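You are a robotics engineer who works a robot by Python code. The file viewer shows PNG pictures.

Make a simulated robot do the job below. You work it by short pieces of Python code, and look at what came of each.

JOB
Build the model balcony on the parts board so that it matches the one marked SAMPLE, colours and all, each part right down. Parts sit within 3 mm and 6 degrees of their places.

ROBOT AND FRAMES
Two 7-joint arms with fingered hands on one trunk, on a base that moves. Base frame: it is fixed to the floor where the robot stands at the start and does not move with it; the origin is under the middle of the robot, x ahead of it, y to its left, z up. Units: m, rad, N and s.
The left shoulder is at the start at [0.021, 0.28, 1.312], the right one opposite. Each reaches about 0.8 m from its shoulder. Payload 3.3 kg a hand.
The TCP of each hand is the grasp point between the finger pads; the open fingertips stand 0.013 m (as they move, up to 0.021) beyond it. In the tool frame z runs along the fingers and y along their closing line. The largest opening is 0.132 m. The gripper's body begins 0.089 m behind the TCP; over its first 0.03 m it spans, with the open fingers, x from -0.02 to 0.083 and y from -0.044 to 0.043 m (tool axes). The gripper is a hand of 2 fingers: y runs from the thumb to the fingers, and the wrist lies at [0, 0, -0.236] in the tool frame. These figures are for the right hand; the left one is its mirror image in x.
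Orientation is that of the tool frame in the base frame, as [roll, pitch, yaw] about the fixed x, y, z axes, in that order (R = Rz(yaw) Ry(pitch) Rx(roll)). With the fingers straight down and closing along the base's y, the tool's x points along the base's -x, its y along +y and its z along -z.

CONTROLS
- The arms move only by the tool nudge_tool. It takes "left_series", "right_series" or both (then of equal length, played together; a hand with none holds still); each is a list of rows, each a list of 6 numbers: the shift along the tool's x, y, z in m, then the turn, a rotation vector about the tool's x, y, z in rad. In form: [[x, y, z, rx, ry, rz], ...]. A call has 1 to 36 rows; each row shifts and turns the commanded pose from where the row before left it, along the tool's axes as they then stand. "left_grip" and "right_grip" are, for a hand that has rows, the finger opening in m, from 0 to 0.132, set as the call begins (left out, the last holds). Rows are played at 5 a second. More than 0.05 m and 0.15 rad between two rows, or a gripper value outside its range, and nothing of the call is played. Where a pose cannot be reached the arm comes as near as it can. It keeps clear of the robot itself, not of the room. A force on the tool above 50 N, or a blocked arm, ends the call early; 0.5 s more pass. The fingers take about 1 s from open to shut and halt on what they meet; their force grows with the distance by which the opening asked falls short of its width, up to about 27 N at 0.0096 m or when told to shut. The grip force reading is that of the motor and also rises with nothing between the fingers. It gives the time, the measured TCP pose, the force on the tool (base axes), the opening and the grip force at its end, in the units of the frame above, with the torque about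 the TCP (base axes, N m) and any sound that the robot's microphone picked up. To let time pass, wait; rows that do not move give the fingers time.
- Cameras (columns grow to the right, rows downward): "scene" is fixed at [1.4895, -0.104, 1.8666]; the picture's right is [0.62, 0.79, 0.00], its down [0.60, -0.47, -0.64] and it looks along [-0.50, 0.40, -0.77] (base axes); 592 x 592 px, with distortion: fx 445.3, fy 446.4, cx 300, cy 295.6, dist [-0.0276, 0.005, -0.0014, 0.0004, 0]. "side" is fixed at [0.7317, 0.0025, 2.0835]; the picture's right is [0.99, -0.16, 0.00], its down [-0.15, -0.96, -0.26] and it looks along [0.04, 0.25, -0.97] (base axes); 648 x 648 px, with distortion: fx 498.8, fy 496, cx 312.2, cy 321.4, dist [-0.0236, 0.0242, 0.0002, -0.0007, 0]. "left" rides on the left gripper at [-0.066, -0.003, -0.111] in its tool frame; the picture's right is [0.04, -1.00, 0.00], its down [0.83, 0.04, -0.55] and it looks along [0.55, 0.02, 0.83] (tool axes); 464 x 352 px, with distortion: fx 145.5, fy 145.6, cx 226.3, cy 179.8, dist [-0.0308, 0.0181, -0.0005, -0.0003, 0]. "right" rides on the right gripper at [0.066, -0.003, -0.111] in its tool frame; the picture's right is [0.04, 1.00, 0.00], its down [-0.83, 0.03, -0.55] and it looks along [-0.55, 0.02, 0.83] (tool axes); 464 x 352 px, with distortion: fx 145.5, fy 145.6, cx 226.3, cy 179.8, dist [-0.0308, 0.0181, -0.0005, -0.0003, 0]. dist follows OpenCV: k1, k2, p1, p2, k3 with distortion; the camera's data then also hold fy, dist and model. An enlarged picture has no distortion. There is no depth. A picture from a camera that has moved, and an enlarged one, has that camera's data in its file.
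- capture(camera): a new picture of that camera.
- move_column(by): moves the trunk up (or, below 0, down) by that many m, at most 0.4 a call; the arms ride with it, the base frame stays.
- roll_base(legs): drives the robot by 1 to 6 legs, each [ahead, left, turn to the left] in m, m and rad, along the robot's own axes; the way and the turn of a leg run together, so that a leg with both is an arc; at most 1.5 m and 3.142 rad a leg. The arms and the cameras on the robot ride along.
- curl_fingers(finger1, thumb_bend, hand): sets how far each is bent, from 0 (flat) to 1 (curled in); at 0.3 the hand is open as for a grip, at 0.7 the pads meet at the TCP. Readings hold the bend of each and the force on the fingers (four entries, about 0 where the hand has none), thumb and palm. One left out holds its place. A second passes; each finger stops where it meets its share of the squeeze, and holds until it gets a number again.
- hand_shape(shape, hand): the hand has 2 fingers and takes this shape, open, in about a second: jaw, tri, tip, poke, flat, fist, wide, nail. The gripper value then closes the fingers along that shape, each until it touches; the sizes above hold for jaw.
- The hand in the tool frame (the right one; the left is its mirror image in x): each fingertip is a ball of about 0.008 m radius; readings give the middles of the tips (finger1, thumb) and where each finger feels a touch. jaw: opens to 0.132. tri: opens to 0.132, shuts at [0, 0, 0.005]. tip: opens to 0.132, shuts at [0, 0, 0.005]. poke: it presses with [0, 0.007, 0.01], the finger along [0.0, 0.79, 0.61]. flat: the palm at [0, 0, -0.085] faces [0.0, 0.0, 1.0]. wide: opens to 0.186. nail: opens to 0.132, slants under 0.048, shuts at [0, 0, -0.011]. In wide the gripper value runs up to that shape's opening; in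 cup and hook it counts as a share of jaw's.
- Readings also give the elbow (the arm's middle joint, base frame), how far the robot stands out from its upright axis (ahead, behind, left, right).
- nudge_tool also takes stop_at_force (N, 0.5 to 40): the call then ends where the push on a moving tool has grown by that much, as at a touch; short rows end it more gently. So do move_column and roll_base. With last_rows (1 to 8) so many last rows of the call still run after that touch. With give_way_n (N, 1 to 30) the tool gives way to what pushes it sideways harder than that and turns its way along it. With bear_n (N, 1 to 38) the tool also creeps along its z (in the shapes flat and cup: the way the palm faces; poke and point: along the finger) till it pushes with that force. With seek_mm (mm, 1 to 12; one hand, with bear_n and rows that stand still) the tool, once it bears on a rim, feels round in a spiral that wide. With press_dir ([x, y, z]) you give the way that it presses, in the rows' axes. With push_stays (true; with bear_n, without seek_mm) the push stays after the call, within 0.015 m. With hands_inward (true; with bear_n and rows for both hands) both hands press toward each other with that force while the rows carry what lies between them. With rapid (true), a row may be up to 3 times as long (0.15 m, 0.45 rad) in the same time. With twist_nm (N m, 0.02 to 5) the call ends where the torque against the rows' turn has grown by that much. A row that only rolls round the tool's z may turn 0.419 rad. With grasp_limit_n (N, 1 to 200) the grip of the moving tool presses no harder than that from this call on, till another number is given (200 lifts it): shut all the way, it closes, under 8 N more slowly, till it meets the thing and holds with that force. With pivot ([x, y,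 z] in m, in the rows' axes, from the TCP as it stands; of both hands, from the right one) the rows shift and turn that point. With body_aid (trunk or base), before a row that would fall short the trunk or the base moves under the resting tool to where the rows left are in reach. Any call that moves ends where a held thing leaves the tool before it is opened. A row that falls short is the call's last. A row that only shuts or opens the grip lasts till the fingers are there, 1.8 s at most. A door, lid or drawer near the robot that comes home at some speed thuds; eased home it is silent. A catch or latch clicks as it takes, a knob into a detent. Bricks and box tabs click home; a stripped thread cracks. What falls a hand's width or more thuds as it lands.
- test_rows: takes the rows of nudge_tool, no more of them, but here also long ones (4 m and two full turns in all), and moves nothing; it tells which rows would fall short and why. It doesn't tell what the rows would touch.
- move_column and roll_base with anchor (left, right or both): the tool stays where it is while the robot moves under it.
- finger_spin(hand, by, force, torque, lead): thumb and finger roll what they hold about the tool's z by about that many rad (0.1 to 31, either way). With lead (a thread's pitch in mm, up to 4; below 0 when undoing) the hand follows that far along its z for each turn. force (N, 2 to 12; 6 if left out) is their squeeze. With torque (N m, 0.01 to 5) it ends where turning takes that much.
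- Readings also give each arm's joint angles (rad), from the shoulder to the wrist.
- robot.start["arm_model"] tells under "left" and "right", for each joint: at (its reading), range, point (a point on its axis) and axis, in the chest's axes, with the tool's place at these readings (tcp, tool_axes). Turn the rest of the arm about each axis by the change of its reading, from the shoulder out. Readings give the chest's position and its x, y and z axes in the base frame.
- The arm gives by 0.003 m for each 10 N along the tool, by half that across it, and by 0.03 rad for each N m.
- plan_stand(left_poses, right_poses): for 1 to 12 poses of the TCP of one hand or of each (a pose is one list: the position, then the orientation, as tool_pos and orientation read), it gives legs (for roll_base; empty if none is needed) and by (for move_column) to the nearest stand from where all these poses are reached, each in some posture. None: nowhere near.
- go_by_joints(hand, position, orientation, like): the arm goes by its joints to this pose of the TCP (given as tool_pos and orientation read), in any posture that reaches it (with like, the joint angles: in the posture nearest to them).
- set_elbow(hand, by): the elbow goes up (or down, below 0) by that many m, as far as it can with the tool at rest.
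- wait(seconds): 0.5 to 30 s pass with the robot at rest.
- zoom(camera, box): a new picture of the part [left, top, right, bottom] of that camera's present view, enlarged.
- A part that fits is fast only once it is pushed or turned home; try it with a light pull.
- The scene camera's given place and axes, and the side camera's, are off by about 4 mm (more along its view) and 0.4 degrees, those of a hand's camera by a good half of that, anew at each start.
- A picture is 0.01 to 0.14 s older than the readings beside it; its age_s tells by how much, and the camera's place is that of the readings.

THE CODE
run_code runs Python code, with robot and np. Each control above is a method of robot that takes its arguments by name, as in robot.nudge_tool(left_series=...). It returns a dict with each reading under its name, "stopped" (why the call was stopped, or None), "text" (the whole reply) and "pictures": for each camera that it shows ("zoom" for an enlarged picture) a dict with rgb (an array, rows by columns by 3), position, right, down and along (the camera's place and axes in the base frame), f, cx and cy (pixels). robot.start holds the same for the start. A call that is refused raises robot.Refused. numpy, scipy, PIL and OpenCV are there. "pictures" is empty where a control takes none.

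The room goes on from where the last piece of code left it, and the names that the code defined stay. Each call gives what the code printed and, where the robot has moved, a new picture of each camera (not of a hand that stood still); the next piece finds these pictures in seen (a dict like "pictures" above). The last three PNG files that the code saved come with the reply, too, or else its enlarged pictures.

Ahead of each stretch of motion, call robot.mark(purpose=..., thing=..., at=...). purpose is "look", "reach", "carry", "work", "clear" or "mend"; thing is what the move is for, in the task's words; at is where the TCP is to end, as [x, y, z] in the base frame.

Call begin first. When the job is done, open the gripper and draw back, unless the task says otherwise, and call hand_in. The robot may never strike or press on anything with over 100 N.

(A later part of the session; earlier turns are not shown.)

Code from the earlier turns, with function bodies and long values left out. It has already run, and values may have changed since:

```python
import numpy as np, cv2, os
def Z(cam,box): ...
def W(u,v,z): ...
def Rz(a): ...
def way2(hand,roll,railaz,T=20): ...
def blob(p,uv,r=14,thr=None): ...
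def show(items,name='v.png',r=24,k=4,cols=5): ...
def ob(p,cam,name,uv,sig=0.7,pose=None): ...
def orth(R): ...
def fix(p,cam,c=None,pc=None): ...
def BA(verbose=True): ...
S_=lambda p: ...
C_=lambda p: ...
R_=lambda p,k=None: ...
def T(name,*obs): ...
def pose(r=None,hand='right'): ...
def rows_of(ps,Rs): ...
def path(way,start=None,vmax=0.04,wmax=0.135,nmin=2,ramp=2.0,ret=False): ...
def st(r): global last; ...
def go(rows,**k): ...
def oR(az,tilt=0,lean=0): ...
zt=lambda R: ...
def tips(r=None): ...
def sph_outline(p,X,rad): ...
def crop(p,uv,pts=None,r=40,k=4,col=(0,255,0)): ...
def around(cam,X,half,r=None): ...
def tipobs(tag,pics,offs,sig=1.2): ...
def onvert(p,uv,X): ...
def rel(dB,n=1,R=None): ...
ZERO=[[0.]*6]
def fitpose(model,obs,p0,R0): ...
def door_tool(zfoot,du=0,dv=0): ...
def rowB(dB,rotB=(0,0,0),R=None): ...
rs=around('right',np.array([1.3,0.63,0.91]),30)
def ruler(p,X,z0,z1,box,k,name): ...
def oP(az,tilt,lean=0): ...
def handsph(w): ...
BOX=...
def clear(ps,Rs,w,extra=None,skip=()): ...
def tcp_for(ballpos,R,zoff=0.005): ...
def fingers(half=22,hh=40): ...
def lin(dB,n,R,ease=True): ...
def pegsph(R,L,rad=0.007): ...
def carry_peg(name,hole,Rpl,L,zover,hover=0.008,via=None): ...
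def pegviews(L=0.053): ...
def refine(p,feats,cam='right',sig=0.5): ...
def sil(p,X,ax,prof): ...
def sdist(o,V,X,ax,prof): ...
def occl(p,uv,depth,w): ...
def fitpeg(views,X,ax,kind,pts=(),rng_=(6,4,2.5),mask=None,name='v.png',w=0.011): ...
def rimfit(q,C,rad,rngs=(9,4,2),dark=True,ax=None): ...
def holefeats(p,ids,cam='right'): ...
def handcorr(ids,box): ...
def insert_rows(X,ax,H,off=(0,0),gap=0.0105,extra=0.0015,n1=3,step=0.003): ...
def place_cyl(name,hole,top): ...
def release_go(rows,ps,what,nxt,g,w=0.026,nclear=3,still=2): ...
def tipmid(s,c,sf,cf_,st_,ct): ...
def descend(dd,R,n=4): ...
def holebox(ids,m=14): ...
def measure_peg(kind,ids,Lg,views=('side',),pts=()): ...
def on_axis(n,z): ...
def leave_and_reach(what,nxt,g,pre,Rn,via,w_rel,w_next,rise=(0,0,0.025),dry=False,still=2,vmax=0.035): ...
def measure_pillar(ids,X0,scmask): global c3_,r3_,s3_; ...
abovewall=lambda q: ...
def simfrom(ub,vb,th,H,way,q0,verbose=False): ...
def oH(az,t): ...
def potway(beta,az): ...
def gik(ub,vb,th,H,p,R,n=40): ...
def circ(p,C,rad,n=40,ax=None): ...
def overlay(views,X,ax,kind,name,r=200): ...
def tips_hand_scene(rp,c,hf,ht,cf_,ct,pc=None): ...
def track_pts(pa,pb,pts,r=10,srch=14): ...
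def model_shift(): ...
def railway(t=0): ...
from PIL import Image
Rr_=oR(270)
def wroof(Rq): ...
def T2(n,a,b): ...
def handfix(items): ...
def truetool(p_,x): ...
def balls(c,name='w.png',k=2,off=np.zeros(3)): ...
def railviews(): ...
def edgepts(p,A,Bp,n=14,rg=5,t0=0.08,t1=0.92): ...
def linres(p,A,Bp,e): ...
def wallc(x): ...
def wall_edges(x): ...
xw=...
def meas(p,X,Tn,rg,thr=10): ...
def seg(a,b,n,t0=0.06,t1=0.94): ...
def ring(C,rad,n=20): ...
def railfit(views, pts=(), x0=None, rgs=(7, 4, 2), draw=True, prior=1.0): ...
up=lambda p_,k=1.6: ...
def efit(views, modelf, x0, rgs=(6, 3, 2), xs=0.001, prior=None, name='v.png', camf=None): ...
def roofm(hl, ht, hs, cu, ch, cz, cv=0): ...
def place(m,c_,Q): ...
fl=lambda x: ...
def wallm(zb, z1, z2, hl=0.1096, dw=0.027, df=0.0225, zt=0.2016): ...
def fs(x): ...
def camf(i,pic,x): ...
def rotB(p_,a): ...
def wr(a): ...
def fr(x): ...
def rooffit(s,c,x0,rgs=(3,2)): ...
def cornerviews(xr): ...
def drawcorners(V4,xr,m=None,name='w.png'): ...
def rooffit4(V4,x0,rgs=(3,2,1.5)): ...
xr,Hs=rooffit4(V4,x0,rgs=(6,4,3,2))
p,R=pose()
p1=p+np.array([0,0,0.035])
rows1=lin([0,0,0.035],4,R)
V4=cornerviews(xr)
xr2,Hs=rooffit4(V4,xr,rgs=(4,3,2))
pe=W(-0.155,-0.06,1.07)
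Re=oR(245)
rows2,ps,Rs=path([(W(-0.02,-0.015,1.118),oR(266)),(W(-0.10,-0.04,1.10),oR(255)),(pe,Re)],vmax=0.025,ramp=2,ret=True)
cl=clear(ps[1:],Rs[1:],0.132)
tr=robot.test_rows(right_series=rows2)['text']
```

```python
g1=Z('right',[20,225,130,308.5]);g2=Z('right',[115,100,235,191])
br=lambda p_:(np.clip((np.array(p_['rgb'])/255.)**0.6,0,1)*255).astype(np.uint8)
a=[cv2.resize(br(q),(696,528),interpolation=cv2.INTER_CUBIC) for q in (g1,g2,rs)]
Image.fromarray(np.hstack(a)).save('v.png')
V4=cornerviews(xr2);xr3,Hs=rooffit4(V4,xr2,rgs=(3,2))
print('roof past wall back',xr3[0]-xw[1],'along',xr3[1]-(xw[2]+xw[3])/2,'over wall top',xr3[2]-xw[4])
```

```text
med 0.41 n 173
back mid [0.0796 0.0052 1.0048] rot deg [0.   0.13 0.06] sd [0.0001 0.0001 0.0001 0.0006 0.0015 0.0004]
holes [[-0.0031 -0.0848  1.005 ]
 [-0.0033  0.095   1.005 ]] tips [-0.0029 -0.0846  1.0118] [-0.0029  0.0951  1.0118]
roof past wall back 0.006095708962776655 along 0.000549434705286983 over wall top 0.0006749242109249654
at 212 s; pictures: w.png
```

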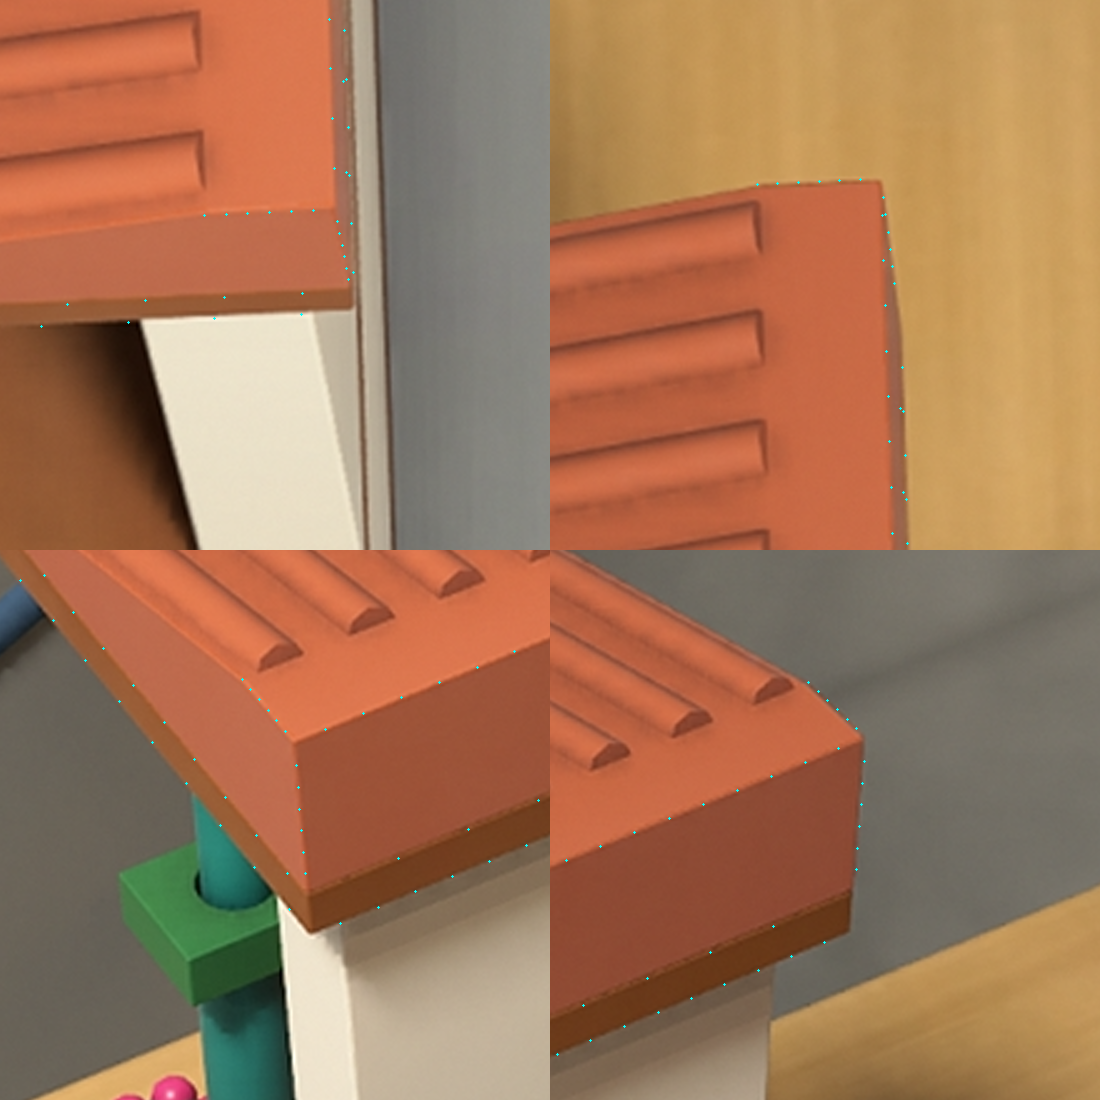

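```python
Image.fromarray(np.hstack(a)).save('cmp.png')
```

```text
at 212 s; pictures: none, as the robot has not moved
```

```python
import os
im=np.hstack(a).copy();im[0,0]=[1,2,3]
Image.fromarray(im[:, :1392]).save('cmp_a.png');Image.fromarray(im[:,1392:]).save('cmp_b.png');print(os.getcwd(),im.shape)
```

```text
/workdir/runs/start0 (528, 2088, 3)
at 212 s; pictures: cmp_a.png, cmp_b.png
```

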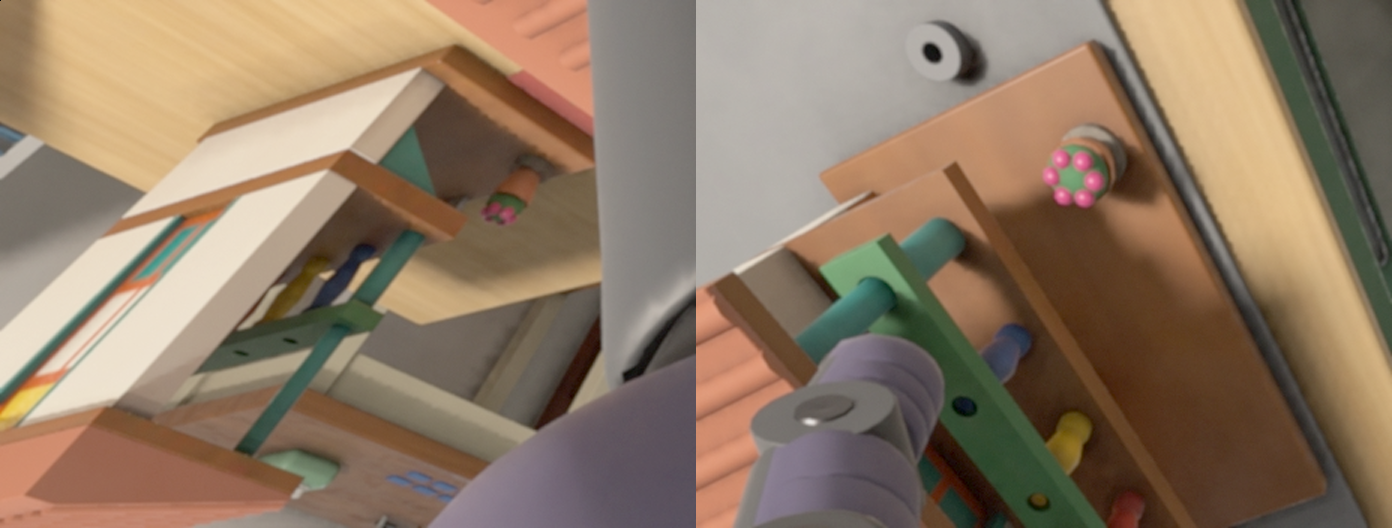

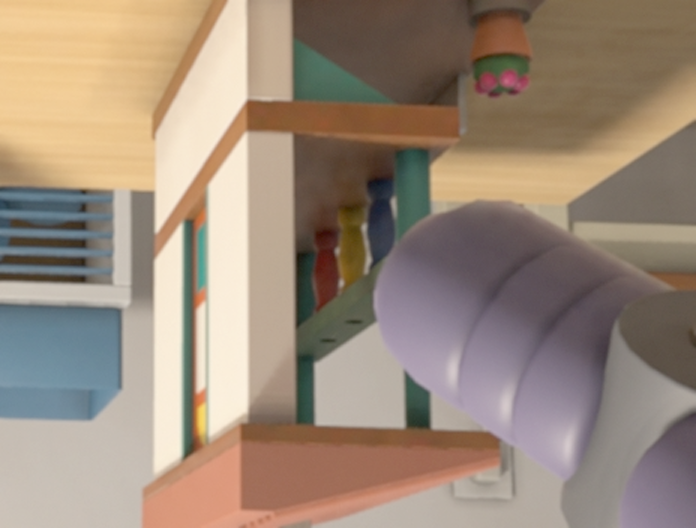

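Request:
hand_in()

```text
Handed in.
```

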